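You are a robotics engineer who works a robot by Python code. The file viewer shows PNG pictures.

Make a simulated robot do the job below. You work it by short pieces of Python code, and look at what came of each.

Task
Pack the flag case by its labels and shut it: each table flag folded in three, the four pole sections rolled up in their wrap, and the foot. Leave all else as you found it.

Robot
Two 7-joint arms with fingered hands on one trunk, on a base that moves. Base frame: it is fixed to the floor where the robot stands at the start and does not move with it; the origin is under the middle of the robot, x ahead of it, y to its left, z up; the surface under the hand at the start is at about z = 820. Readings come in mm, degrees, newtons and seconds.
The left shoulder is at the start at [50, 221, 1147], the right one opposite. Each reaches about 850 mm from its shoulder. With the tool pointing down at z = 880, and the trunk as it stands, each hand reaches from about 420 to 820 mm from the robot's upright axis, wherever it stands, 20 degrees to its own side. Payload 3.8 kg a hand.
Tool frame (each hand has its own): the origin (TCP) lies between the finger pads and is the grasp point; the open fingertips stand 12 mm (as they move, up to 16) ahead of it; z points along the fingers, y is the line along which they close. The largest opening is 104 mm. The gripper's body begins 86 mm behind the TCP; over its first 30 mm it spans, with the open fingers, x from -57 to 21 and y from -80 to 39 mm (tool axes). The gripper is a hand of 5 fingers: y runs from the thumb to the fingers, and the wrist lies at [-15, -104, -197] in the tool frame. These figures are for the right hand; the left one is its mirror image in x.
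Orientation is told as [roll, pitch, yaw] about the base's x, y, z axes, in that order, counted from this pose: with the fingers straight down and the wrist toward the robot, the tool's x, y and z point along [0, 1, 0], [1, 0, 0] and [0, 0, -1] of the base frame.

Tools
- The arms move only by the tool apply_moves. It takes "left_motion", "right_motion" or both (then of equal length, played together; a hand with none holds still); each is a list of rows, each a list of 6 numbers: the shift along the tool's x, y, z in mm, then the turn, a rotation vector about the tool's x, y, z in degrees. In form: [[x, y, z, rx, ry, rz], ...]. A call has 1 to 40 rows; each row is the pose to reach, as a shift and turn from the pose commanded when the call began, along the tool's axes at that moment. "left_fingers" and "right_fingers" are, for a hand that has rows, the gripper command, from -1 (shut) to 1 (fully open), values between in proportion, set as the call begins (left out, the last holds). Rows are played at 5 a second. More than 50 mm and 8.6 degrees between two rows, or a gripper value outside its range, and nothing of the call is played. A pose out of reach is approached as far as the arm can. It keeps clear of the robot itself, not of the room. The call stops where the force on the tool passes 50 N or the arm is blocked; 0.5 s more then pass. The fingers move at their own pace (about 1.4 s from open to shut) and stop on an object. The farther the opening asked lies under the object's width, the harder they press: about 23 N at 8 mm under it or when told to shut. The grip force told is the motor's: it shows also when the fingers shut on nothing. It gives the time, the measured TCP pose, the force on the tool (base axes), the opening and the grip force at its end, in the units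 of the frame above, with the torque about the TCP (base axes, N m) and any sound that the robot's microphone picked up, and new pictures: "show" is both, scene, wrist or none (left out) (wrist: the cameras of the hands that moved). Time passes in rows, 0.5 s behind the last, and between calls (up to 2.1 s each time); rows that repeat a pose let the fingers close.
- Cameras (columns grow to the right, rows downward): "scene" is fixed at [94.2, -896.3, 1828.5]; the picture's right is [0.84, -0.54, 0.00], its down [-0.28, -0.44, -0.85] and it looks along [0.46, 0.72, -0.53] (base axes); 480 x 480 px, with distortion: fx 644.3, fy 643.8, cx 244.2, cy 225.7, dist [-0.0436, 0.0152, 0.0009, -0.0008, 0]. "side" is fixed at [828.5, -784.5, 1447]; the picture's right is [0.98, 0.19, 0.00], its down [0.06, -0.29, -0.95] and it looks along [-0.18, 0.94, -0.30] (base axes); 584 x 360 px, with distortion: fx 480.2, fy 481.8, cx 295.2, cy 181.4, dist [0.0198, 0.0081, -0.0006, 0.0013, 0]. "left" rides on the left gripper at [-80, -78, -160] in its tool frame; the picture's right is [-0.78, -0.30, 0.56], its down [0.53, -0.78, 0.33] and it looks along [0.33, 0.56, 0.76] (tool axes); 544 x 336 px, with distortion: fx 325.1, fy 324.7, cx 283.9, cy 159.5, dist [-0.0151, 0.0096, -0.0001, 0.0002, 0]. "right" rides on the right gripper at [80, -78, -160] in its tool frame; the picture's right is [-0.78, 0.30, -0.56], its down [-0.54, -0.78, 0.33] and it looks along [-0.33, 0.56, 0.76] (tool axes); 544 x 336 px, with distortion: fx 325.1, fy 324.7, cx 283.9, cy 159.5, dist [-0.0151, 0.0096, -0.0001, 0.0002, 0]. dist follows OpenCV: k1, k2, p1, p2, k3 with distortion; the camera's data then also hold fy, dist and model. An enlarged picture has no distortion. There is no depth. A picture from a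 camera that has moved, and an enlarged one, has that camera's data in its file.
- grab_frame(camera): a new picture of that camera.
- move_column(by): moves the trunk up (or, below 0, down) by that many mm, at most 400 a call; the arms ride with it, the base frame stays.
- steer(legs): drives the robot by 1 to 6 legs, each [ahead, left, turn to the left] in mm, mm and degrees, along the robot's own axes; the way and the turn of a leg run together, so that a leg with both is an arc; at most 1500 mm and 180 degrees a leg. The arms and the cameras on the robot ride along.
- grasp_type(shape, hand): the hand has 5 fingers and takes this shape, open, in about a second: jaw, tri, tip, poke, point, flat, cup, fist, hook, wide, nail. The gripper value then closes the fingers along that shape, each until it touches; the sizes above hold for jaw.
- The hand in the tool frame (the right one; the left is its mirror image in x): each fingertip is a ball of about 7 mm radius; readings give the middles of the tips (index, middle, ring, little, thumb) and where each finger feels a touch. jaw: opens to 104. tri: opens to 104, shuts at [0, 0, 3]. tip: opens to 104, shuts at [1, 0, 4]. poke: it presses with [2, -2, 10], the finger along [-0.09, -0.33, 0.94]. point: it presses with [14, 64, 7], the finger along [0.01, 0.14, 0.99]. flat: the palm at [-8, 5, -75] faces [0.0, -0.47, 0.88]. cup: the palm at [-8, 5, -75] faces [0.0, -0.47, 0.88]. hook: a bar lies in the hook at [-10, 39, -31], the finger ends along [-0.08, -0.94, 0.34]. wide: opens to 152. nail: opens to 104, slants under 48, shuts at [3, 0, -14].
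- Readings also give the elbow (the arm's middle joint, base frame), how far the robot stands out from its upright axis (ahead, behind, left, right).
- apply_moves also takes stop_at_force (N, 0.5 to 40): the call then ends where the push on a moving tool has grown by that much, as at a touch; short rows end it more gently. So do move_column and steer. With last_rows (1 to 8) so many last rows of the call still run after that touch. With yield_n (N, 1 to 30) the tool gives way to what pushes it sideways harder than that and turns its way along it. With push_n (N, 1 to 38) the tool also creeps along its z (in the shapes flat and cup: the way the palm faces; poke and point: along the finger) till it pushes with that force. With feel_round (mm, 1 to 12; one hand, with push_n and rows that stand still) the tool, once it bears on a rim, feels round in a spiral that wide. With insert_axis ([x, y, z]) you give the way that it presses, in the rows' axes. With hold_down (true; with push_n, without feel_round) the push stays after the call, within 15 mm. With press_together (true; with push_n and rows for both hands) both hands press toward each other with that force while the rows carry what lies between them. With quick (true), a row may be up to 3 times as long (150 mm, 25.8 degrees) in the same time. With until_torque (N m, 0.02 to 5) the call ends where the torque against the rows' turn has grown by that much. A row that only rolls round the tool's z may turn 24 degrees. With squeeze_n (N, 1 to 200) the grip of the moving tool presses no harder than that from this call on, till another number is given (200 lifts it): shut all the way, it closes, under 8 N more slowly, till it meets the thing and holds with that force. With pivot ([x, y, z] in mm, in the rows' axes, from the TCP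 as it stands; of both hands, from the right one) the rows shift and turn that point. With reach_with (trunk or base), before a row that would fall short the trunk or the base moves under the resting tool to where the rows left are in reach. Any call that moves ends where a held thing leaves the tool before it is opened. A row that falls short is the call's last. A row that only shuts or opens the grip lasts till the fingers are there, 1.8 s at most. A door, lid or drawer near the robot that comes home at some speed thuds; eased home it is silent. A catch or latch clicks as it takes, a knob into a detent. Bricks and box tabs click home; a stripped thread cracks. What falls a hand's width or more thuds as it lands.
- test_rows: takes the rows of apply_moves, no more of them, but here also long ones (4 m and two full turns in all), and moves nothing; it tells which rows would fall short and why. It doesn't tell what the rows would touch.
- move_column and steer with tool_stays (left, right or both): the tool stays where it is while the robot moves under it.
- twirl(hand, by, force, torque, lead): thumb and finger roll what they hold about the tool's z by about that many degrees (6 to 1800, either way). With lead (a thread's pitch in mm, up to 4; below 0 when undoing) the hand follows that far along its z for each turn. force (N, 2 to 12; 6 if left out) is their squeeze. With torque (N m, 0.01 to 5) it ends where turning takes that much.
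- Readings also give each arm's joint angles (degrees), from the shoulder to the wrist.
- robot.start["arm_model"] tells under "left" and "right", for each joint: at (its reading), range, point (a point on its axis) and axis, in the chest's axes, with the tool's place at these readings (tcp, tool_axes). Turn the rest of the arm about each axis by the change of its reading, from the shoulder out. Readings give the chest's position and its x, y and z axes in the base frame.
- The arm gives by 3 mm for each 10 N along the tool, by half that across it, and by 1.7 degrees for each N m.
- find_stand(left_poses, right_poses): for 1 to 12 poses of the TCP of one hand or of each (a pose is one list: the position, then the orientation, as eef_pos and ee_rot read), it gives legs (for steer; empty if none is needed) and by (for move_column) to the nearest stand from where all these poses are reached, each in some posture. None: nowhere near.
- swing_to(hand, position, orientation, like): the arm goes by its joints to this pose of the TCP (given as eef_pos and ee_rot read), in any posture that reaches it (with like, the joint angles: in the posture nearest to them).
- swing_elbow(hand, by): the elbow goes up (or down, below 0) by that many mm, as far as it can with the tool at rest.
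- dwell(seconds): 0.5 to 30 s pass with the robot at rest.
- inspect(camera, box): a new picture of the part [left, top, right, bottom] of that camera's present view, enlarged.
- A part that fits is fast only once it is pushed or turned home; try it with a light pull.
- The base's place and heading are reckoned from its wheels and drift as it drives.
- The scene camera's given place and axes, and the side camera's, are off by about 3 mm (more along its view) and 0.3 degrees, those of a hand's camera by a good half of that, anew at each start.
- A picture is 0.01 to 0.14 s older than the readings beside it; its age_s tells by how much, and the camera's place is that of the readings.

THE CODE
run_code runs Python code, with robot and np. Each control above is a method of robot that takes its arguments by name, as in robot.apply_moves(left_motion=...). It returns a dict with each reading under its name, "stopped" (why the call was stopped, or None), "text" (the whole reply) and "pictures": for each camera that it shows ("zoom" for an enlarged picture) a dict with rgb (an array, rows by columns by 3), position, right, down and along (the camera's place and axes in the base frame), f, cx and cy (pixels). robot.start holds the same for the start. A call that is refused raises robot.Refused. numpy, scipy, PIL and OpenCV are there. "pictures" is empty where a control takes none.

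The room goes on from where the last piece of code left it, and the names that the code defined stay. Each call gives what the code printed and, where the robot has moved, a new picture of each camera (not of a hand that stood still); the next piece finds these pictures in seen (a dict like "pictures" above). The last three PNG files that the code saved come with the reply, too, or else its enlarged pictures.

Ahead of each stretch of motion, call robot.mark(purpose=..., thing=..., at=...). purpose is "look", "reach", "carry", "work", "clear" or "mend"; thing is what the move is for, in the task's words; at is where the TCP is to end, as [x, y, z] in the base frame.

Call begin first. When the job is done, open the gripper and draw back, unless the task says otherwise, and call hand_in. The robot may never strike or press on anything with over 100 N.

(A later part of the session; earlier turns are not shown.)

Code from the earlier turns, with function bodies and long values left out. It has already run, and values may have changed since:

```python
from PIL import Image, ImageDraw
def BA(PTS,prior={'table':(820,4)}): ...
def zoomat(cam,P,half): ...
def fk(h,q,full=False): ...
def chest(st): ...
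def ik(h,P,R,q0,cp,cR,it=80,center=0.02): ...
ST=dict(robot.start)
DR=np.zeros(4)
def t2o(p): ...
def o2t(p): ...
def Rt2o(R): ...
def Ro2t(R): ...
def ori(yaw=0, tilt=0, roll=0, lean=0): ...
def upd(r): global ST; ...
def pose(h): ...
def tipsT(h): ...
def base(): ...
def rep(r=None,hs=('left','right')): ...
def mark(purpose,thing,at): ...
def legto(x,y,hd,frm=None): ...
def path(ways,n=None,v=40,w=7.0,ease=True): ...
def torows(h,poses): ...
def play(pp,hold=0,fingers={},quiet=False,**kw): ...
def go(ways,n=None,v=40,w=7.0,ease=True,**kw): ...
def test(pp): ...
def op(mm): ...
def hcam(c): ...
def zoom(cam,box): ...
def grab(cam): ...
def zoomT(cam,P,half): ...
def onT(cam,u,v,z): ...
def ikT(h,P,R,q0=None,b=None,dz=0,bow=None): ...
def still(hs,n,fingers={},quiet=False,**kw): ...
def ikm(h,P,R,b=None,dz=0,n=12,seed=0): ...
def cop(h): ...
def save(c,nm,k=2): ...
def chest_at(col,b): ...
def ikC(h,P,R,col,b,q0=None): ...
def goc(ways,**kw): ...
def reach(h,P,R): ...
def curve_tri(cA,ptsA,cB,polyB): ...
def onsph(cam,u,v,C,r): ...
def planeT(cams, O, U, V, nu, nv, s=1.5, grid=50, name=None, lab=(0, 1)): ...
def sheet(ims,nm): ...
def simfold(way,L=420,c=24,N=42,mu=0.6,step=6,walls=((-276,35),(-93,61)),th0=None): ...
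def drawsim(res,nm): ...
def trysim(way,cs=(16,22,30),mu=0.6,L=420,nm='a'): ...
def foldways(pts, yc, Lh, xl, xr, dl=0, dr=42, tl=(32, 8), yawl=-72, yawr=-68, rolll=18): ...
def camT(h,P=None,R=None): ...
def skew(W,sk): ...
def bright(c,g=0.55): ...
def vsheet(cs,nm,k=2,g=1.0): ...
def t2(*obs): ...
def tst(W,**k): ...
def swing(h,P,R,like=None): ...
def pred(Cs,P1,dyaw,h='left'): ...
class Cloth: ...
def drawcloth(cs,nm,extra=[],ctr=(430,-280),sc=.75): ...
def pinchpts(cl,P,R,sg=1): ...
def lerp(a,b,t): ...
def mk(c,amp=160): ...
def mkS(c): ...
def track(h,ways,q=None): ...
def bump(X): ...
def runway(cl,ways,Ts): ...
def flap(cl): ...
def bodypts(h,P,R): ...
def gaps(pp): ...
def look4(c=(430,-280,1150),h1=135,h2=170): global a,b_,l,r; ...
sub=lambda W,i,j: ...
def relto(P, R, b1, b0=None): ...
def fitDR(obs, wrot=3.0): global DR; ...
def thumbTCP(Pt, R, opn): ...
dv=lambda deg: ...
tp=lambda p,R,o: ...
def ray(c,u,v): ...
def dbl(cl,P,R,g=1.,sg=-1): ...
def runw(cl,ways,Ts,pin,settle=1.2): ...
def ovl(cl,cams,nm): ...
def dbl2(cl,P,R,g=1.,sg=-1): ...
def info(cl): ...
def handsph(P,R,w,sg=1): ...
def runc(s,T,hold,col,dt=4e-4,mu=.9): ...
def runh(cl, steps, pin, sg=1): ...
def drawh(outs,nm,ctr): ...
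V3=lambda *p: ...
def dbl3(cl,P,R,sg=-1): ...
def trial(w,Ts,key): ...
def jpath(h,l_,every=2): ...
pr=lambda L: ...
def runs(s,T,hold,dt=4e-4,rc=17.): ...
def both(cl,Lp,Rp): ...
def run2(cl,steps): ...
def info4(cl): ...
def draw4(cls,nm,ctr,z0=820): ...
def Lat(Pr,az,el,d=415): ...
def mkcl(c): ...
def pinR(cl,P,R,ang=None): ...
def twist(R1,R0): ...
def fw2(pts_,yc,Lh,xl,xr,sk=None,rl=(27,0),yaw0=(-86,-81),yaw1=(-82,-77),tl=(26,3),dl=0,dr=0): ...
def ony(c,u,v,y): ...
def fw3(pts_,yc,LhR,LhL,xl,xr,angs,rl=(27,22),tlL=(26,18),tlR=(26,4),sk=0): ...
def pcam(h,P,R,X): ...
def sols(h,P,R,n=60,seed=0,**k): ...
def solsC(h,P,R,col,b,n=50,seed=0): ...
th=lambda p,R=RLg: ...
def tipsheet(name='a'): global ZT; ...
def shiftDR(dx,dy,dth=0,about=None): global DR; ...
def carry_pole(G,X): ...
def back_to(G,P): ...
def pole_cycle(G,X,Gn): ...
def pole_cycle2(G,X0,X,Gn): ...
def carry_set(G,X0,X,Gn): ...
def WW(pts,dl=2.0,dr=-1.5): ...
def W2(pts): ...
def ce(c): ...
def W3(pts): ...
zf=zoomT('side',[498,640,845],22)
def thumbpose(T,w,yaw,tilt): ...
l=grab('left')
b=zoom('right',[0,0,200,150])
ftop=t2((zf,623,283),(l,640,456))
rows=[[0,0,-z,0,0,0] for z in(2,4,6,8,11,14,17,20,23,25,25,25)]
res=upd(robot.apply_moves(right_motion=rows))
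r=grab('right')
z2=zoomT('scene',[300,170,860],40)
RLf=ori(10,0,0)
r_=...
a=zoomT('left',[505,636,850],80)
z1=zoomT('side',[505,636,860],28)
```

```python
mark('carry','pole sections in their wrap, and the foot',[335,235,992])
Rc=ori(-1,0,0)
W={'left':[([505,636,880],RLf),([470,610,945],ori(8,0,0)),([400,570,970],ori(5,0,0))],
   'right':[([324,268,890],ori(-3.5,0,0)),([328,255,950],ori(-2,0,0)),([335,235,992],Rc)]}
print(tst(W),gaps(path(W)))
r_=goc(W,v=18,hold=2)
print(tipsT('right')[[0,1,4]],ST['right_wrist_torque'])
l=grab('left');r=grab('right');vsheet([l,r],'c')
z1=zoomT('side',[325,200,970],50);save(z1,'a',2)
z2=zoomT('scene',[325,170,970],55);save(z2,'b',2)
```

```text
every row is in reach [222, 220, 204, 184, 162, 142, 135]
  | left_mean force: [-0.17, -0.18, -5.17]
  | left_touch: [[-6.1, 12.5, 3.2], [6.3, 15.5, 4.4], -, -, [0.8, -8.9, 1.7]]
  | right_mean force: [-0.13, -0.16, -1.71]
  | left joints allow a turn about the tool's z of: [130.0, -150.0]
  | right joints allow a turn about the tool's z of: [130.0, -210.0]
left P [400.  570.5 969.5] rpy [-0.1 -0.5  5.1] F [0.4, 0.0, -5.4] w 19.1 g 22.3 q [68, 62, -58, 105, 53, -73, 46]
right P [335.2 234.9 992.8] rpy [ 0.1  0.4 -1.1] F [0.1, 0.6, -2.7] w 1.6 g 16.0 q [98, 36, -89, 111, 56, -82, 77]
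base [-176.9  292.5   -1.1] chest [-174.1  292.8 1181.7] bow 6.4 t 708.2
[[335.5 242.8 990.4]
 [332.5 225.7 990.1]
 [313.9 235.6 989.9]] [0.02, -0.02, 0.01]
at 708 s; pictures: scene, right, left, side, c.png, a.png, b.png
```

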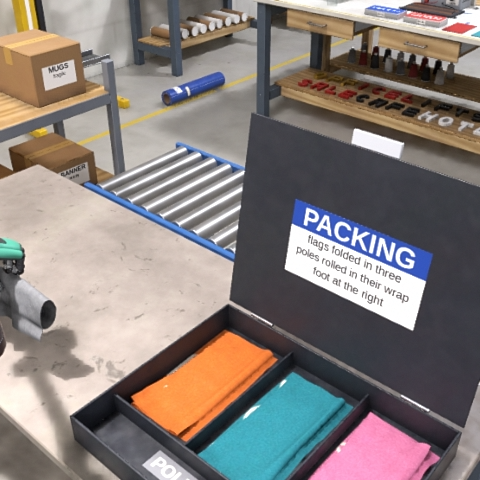

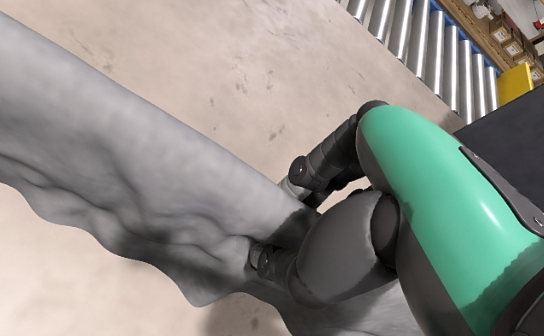

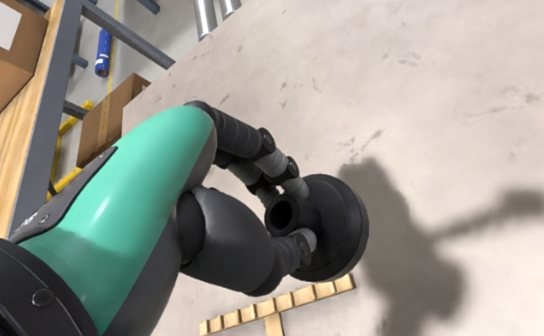

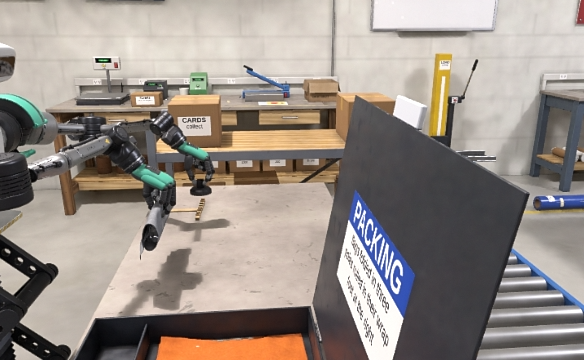

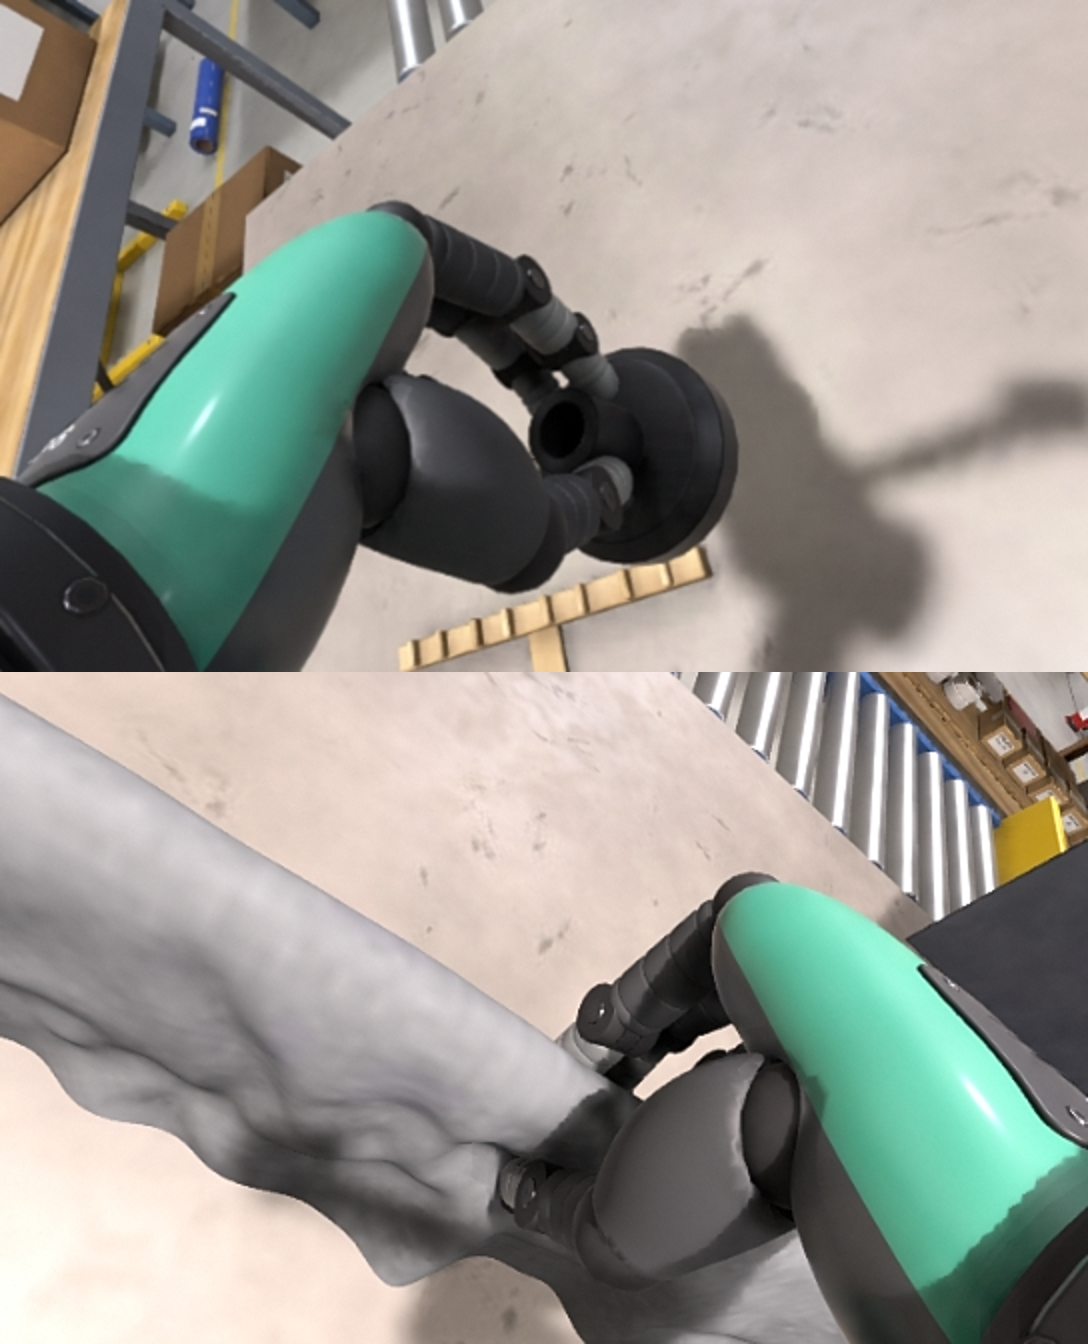

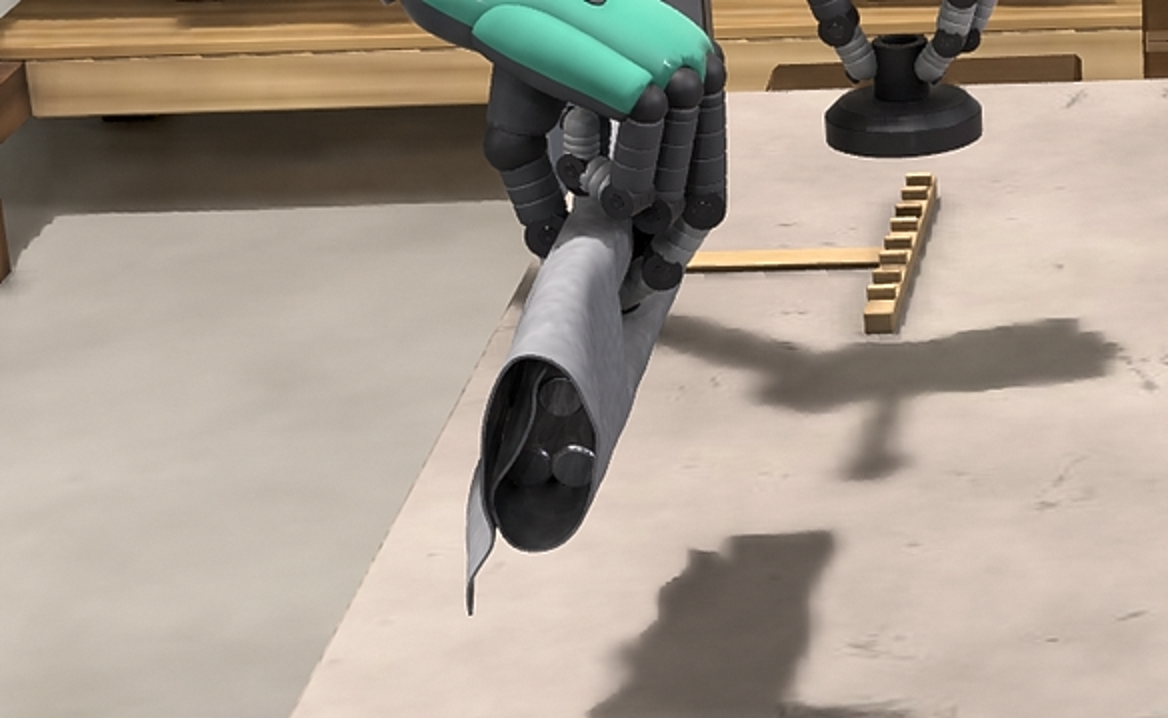

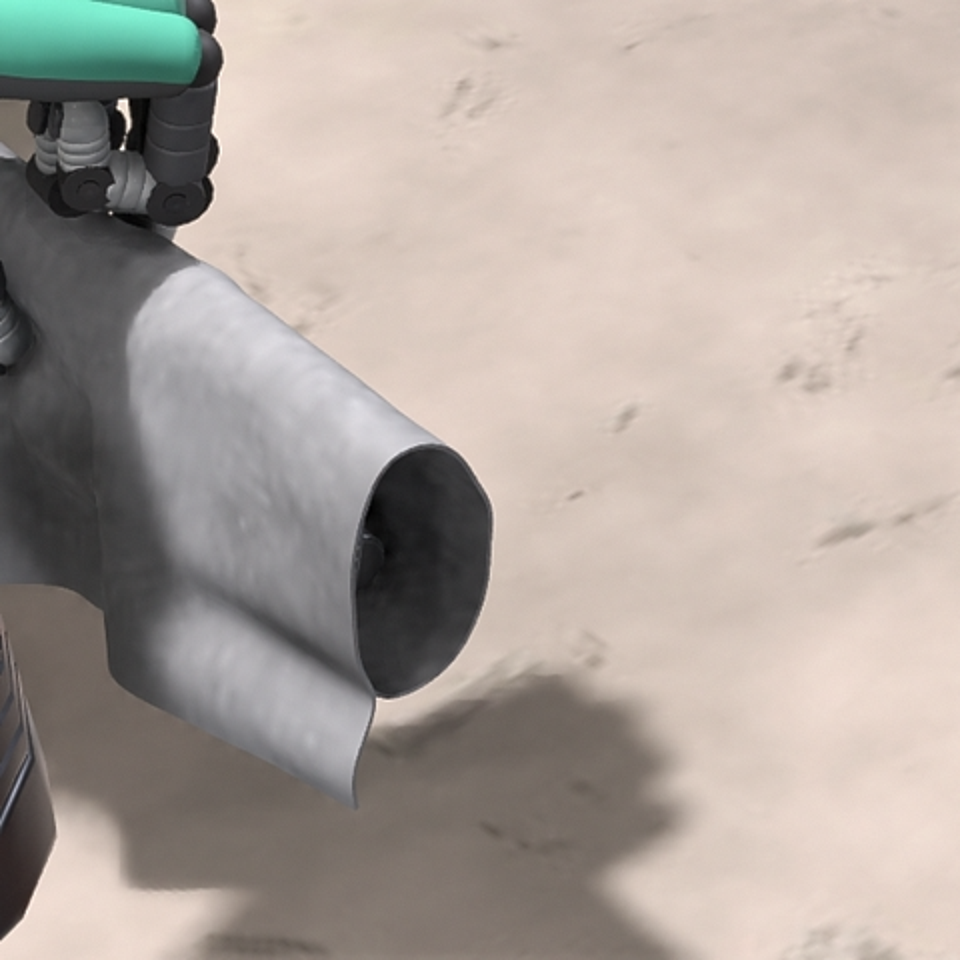

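```python
print('tail corner',t2((z1,471,614),(z2,357,808)),'top',t2((z1,525,357),(z2,430,445)),'bottom',t2((z1,530,550),(z2,395,697)))
print('poles',[ony(z1,u,v,115).round() for u,v in[(532,467),(574,467),(560,397)]])
print('tail edge (right cam) on z=925',[onT(r,u/2,(v-672)/2,925).round() for u,v in[(5,1037),(80,1107),(230,1175),(390,1285),(480,1255),(570,1330)]])
print('  on z=945',[onT(r,u/2,(v-672)/2,945).round() for u,v in[(5,1037),(80,1107),(230,1175),(390,1285),(480,1255),(570,1330)]])
print(legto(-177,-250,0))
```

```text
tail corner (array([306.1,  82.2, 930.9]), [0.0, 0.0]) top (array([ 335.4,   68.5, 1027.9]), [1.4, 1.4]) bottom (array([325.1,  89.6, 949.3]), [0.4, 0.4])
poles [array([323., 115., 968.]), array([336., 115., 968.]), array([334., 115., 993.])]
tail edge (right cam) on z=925 [array([304., 369., 925.]), array([295., 343., 925.]), array([295., 298., 925.]), array([284., 237., 925.]), array([304., 209., 925.]), array([293., 164., 925.])]
  on z=945 [array([300., 364., 945.]), array([292., 340., 945.]), array([292., 300., 945.]), array([282., 243., 945.]), array([300., 219., 945.]), array([291., 177., 945.])]
[4.9, -542.5, 1.1]
at 708 s; pictures: none, as the robot has not moved
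```

```python
mark('carry','pole sections in their wrap',[335,-312,992])
res=upd(robot.steer(legs=[legto(-177,-255,0)]));rep(res)
l=grab('left');r=grab('right');vsheet([l,r],'c')
tipsheet('a')
s=grab('side');save(s,'b')
```

```text
| left_touch: [[-6.7, 12.2, 3.7], [7.3, 15.7, 3.8], -, -, [0.7, -10.5, 3.1]]
left P [387.4  35.3 970.5] rpy [ 0.  -0.4  6.5] F [0.9, -0.5, -4.7] w 18.6 g 21.6 q [68, 62, -58, 105, 53, -73, 46]
right P [ 330.6 -301.1  992.3] rpy [0.2 0.2 0.5] F [0.7, -0.2, -1.7] w 1.6 g 15.8 q [98, 37, -89, 112, 56, -81, 77]
base [-183.3 -256.1    0.4] chest [-178.7 -258.2 1180. ] bow 6.4 t 712.1
at 712 s; pictures: scene, right, left, side, c.png, a.png, b.png
```

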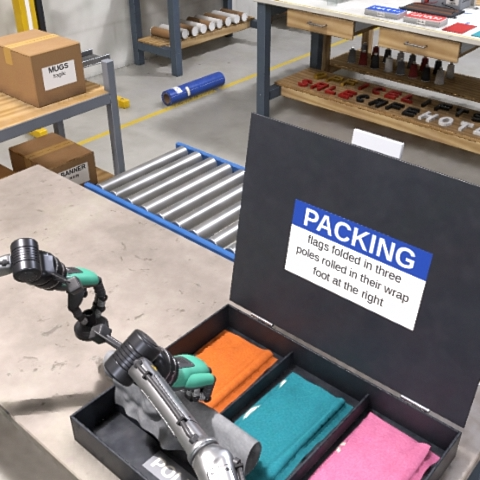

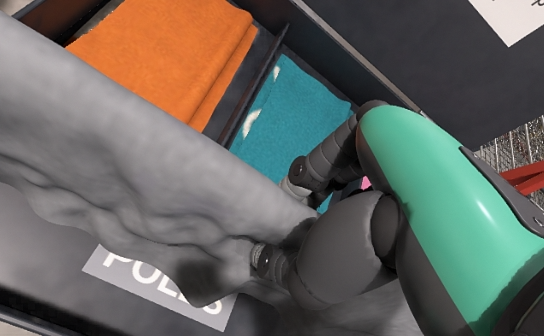

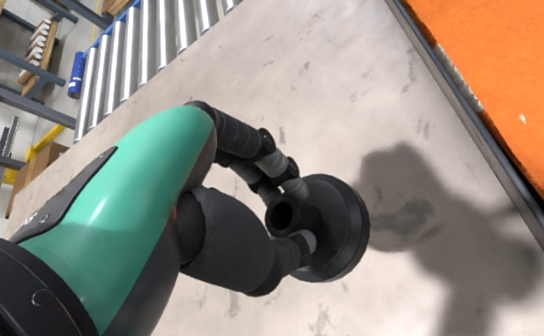

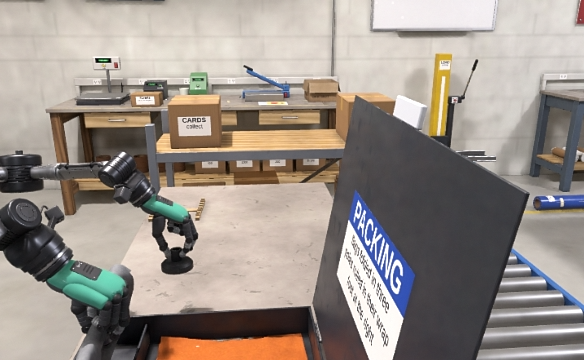

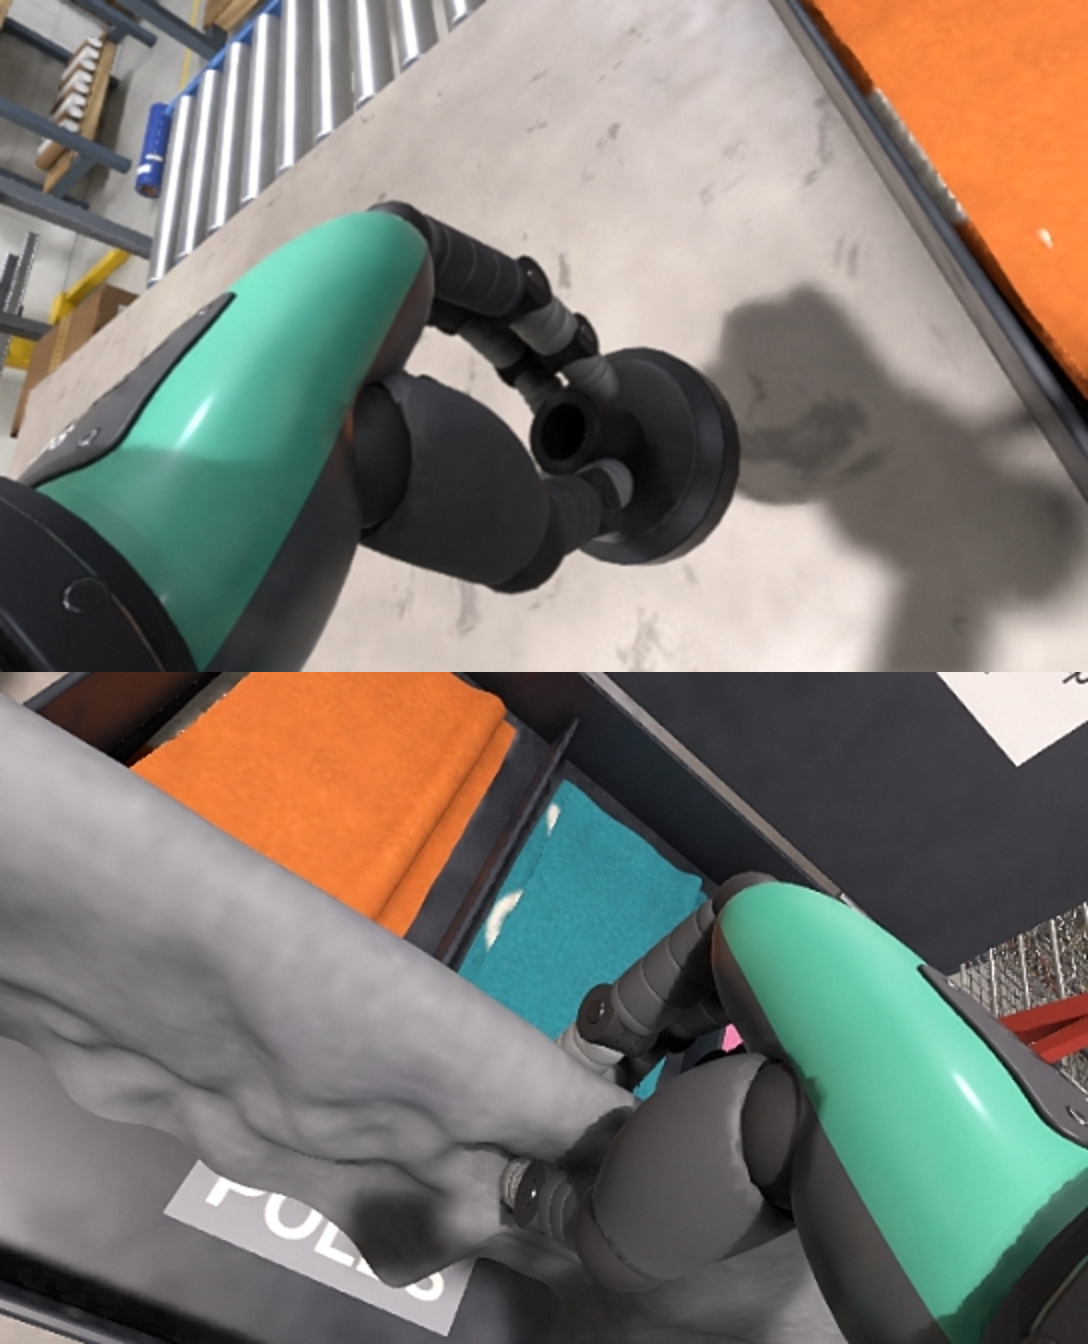

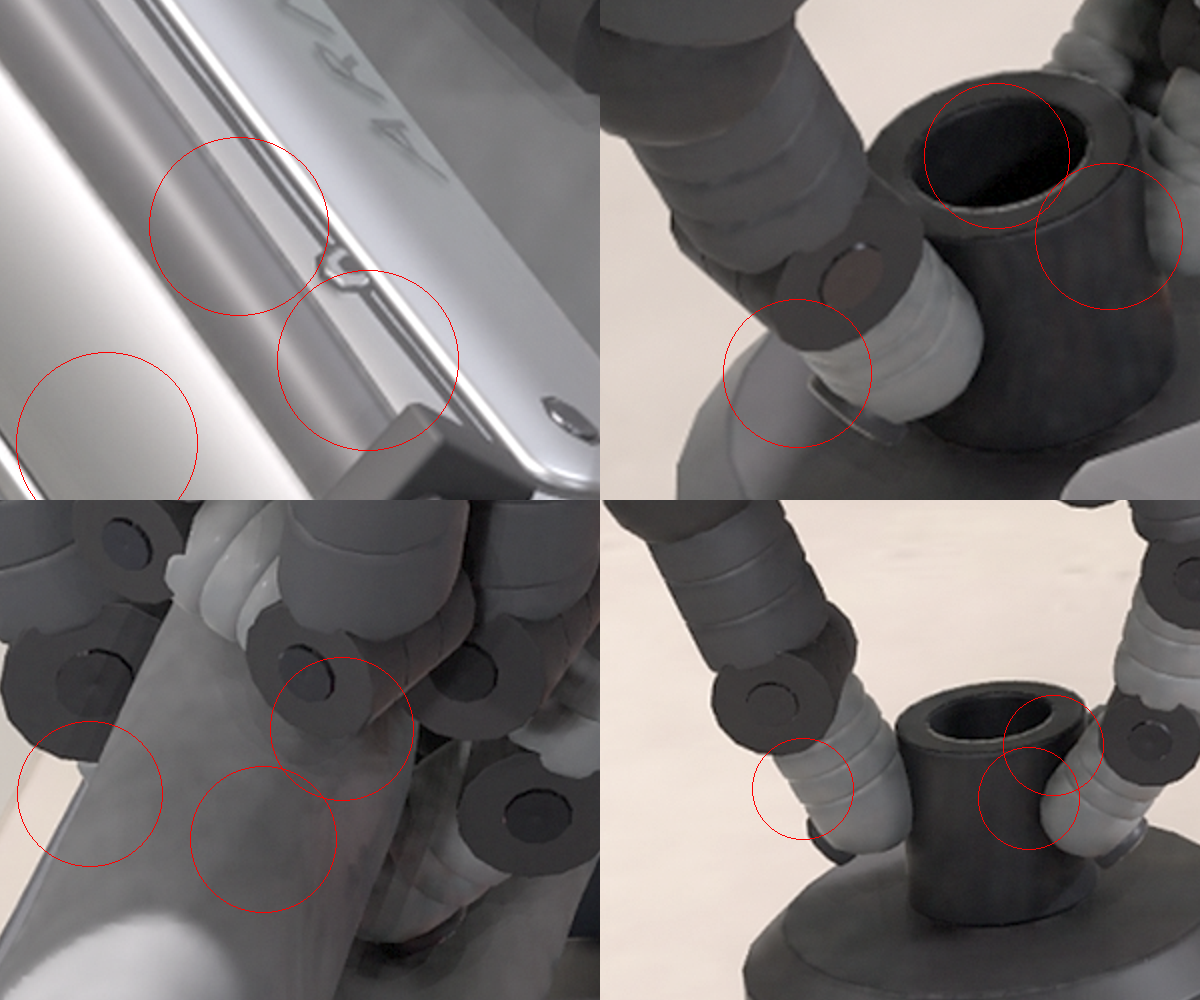

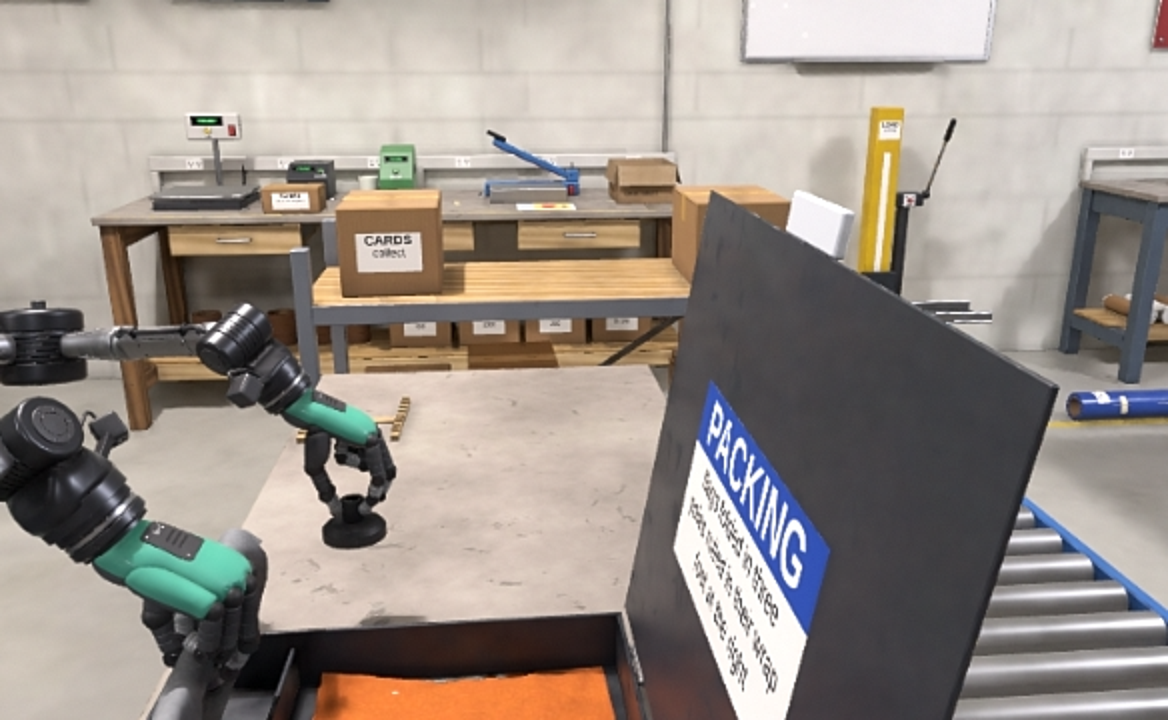

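```python
def crop2(c,u,v): 
    hh,w=c['rgb'].shape[:2];return (c,u+w-300,v+hh-250)
stem=t2(crop2(ZT['left','scene'],400,155),crop2(ZT['left','side'],390,215));print('stem',stem,'by hand cam',onT(l,563/2,430/2,stem[0][2]))
za=zoomT('scene',[290,-260,830],45);save(za,'a',2)
zb=zoomT('scene',[685,-285,860],30);save(zb,'b',2)
print('hand cam: label',onT(r,165/2,(1212-672)/2,828).round(1),onT(r,447/2,(1335-672)/2,828).round(1),'divider end',onT(r,577/2,(720-672)/2,862).round(1))
```

```text
stem (array([398.8,  35.1, 976.6]), [0.0, 0.0]) by hand cam [389.1  36.4 976.6]
hand cam: label [ 280.9 -231.   828. ] [ 281.3 -369.5  828. ] divider end [ 671.2 -276.   862. ]
at 712 s; pictures: a.png, b.png
```

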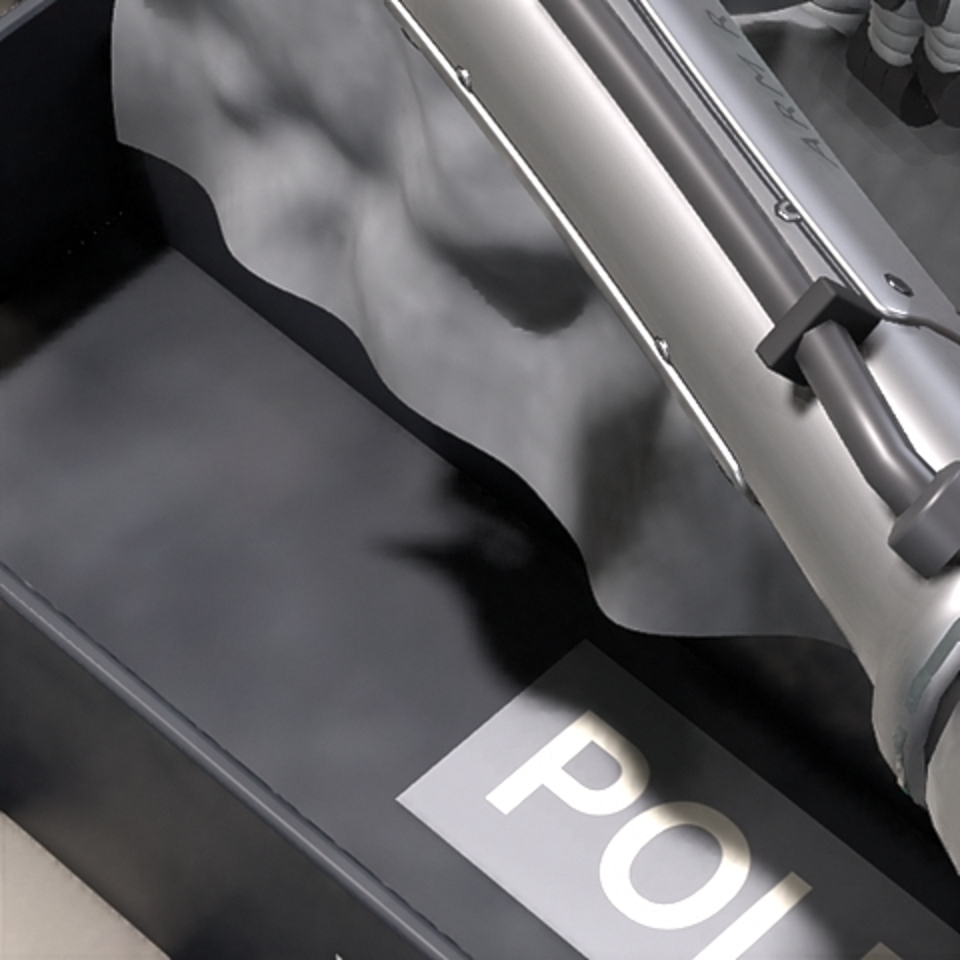

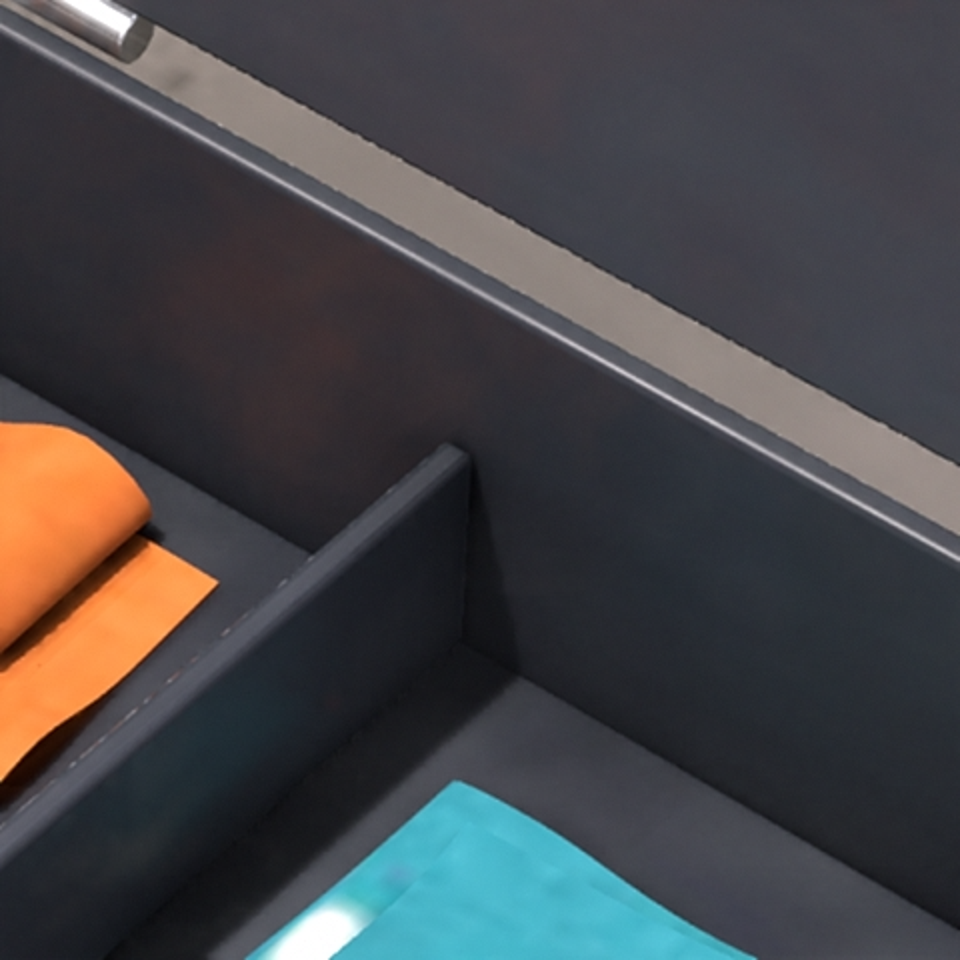

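```python
lab=onT(za,396/2,798/2,827.8);dvd=onT(zb,458/2,450/2,862);print(lab,dvd,onT(za,586/2,638/2,827.8),'floor corner',onT(za,170/2,247/2,827.5),'front rim',onT(za,5/2,585/2,888),onT(za,455/2,955/2,888))
fitDR([(r,165,1212-672,lab),(r,577,720-672,dvd),(l,563,430,stem[0])])
r=grab('right');l=grab('left');rep()
print('label',onT(r,165/2,(1212-672)/2,828).round(1),onT(r,447/2,(1335-672)/2,828).round(1),'front rim',onT(r,5/2,(1300-672)/2,888).round(1),onT(r,95/2,(1338-672)/2,888).round(1))
poly=[(5,365),(40,382),(70,425),(110,445),(170,465),(200,490),(250,510),(300,530),(340,565),(390,613),(440,597),(480,583),(540,603),(580,668)]
for p in curve_tri(za,[(118,142),(205,185),(235,260),(340,320),(400,400),(510,470),(575,545),(615,625),(720,637),(850,648)],r,poly): print(p)
```

```text
[ 291.3 -234.6  827.8] [ 685.6 -279.3  862. ] [ 336.2 -234.5  827.8] floor corner [ 345.3 -107.5  827.5] front rim [ 248.6 -191.3  888. ] [ 250.6 -303.6  888. ]
DR [2.4 0.9] 3.56 res [ 1.3  0.3 -2.5  1.3  1.2 -1.6 -0.6] base [-171.5 -260.9    0.6]
left P [398.3  32.3 970.5] rpy [ 0.  -0.4  6.7] F [0.9, -0.5, -4.7] w 18.6 g 21.6 q [68, 62, -58, 105, 53, -73, 46]
right P [ 342.6 -304.2  992.3] rpy [0.2 0.2 0.7] F [0.7, -0.2, -1.7] w 1.6 g 15.8 q [98, 37, -89, 112, 56, -81, 77]
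base [-171.5 -260.9    0.6] chest [-166.8 -263.  1180. ] bow 6.4 t 712.1
label [ 292.6 -234.3  828. ] [ 293.5 -372.8  828. ] front rim [ 250.4 -210.1  888. ] [ 249.2 -236.9  888. ]
(array([ 301., -173.,  941.]), 4.4)
(array([ 307., -180.,  928.]), 0.0)
(array([ 301., -195.,  926.]), 0.0)
(array([ 302., -221.,  930.]), 0.0)
(array([ 301., -237.,  923.]), 0.0)
(array([ 302., -263.,  925.]), 0.0)
(array([ 293., -291.,  937.]), 0.0)
(array([ 295., -297.,  921.]), 0.0)
(array([ 301., -316.,  928.]), 0.0)
(array([ 312., -334.,  930.]), 0.0)
at 712 s; pictures: none, as the robot has not moved
```

```python
DRn=DR.copy()
P0=np.array([335.2,234.9,992.8])
for nm,u,v,y in[('IP back',524,240,235),('shaft back',505,190,235),('MCP back',484,150,235),('finger DIP back',682,275,226),('finger PIP back',726,212,226),('finger tip bottom',632,310,226)]:
    print(nm,(ony(z1,u,v,y)-P0).round())
def RB(t): return ori(-0.8,t,0)
way=[([385,-312,960],RB(0)),([396,-313,922],RB(0)),([375,-313,906],RB(0)),([355,-313,901],RB(0)),([336,-313,898],RB(0)),([329,-313,884],RB(0))]
way2=[([314,-313,876],RB(-4)),([305,-313,866],RB(-8)),([304,-313,858],RB(-8))]
print(tst({'right':way+way2}))
```

```text
IP back [-35.   0.  13.]
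shaft back [-40.   0.  33.]
MCP back [-46.   0.  48.]
finger DIP back [22. -9.  1.]
finger PIP back [39. -9. 25.]
finger tip bottom [  3.  -9. -12.]
every row is in reach
at 712 s; pictures: scene, side
```

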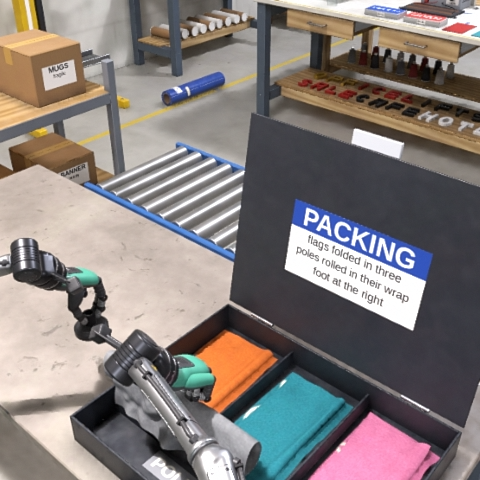

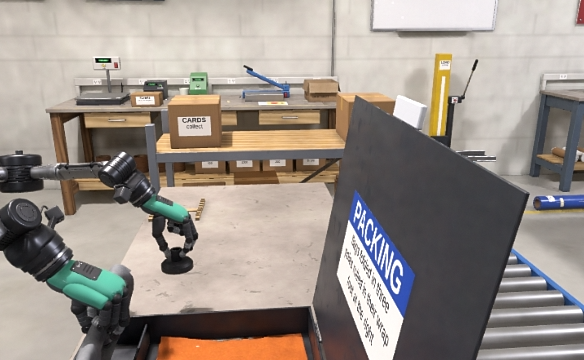

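```python
mark('carry','pole sections in their wrap',[332,-313,890])
way=[([378,-310,962],RB(0)),([396,-313,923],RB(0)),([376,-313,907],RB(0)),([355,-313,902],RB(0)),([337,-313,899],RB(0)),([331,-313,890],RB(0))]
r_=goc({'right':way},v=14)
print(ST['right_wrist_torque'])
r=grab('right');save(r,'c')
z1=zoomT('scene',[310,-230,860],85);save(z1,'a',2)
z2=zoomT('side',[310,-150,870],45);save(z2,'b',2)
```

```text
| left_touch: [[-5.8, 11.5, 3.1], [7.1, 14.2, 4.3], -, -, [0.4, -9.9, 2.6]]
  | right joints allow a turn about the tool's z of: [110.0, -220.0]
right P [ 331.1 -312.2  889.4] rpy [ 0.   0.1 -0.6] F [0.1, -0.3, -2.6] w 1.5 g 15.4 q [88, 37, -97, 112, 43, -76, 84]
base [-171.5 -260.7    0.6] chest [-167.3 -263.3 1181.2] bow 6.3 t 715.9
[-0.01, -0.01, 0.03]
at 716 s; pictures: scene, right, side, c.png, a.png, b.png
```

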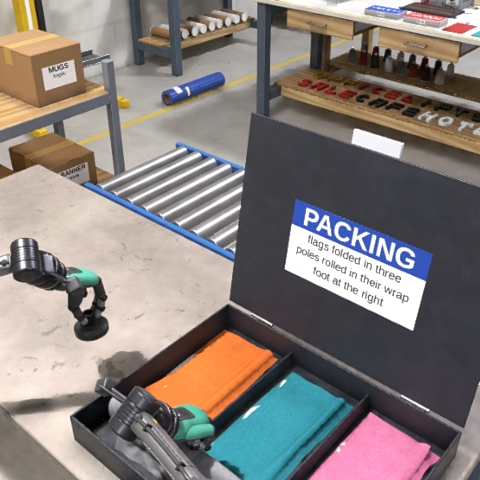

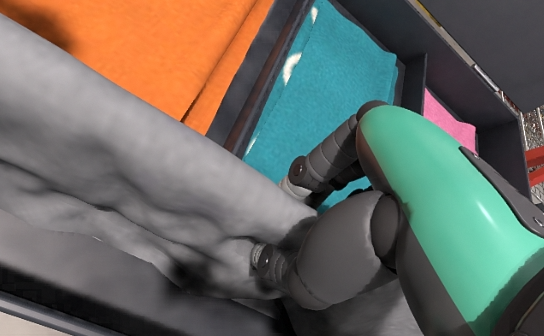

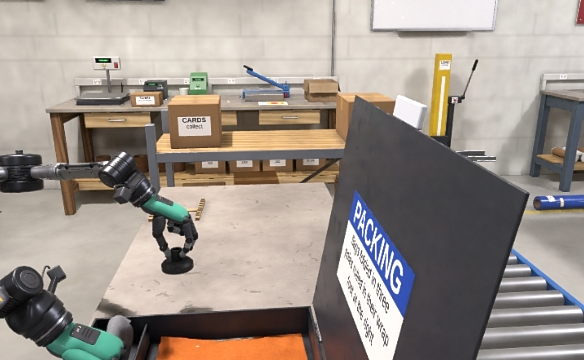

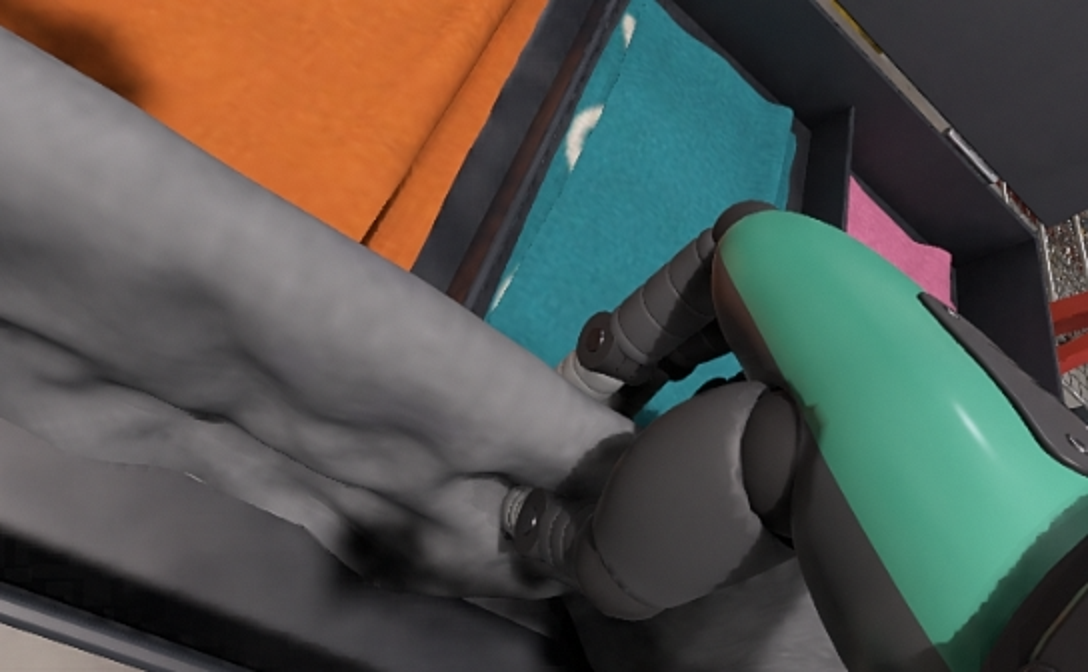

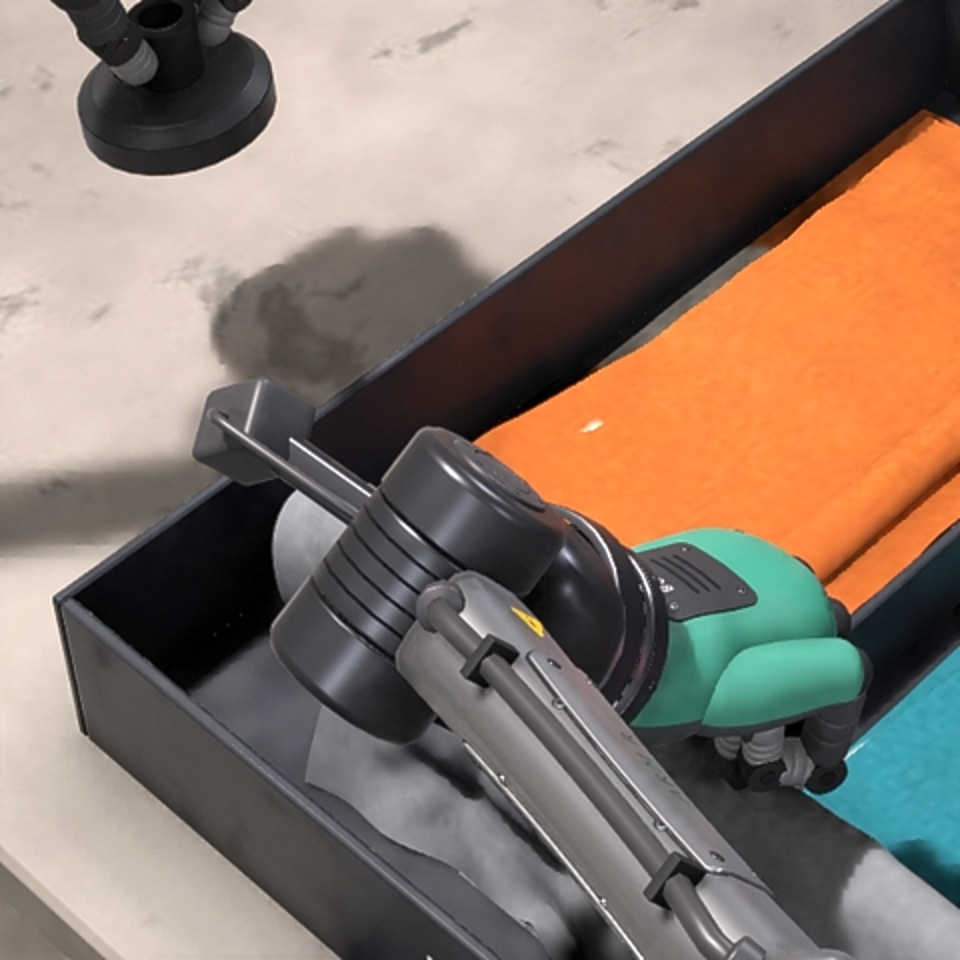

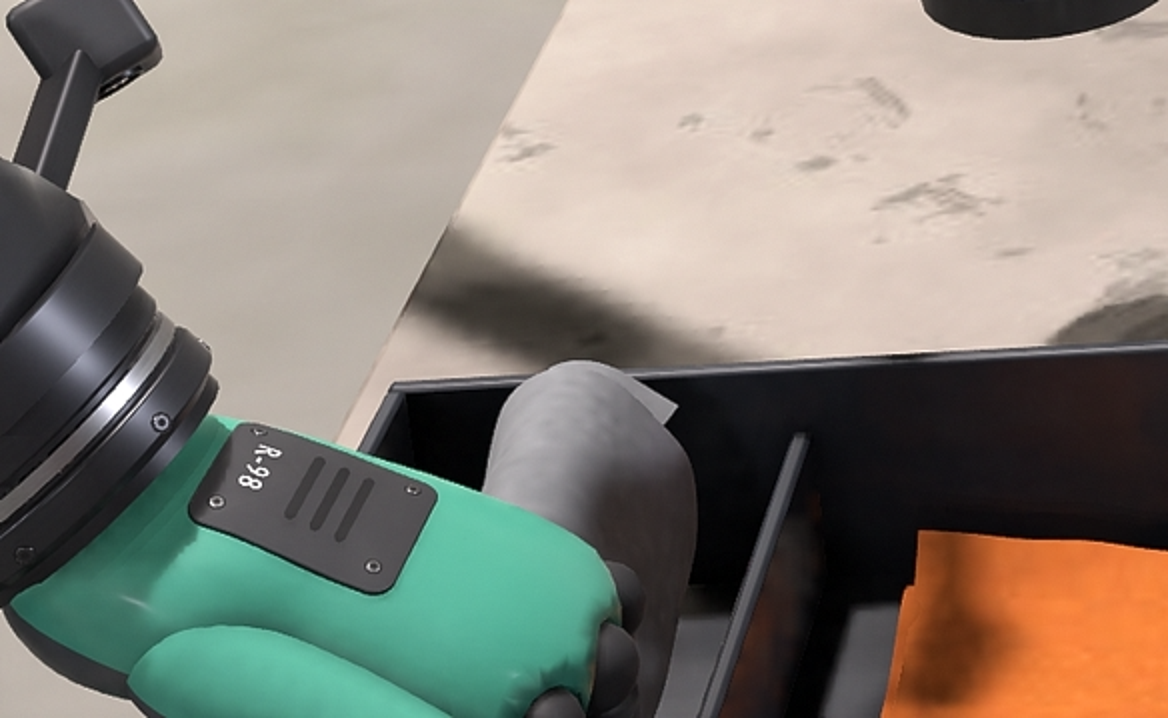

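```python
poly=[(0,415),(50,443),(100,460),(190,475),(250,503),(310,530),(345,565),(380,585),(460,598),(560,592)]
print([onT(r,u/2,v/2,828).round() for u,v in poly])
za=zoomT('scene',[295,-215,840],38);Image.fromarray((255*(za['rgb']/255.)**0.7).astype(np.uint8)).resize((960,960),Image.BICUBIC).save('a.png')
zr=zoom('right',[0,150,300,336]);Image.fromarray((255*(zr['rgb']/255.)**0.7).astype(np.uint8)).resize((1088,672),Image.BICUBIC).save('b.png')
print([onT(z1,u/2,v/2,828).round() for u,v in[(305,782),(380,830),(440,852),(520,940)]])
print('left end',[ony(z2,u,v,-150).round() for u,v in[(490,470),(585,362),(697,500),(678,407)]],'divider',onT(z2,800/2,435/2,862).round(),onT(z2,715/2,700/2,862).round())
```

```text
[array([ 286., -186.,  828.]), array([ 285., -199.,  828.]), array([ 286., -212.,  828.]), array([ 292., -234.,  828.]), array([ 292., -253.,  828.]), array([ 292., -273.,  828.]), array([ 287., -288.,  828.]), array([ 286., -301.,  828.]), array([ 292., -329.,  828.]), array([ 309., -367.,  828.])]
[array([ 281., -168.,  828.]), array([ 285., -202.,  828.]), array([ 292., -224.,  828.]), array([ 287., -269.,  828.])]
left end [array([ 290., -150.,  900.]), array([ 315., -150.,  929.]), array([ 337., -150.,  889.]), array([ 336., -150.,  915.])] divider [346. -83. 862.] [ 348. -191.  862.]
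at 716 s; pictures: a.png, b.png
```

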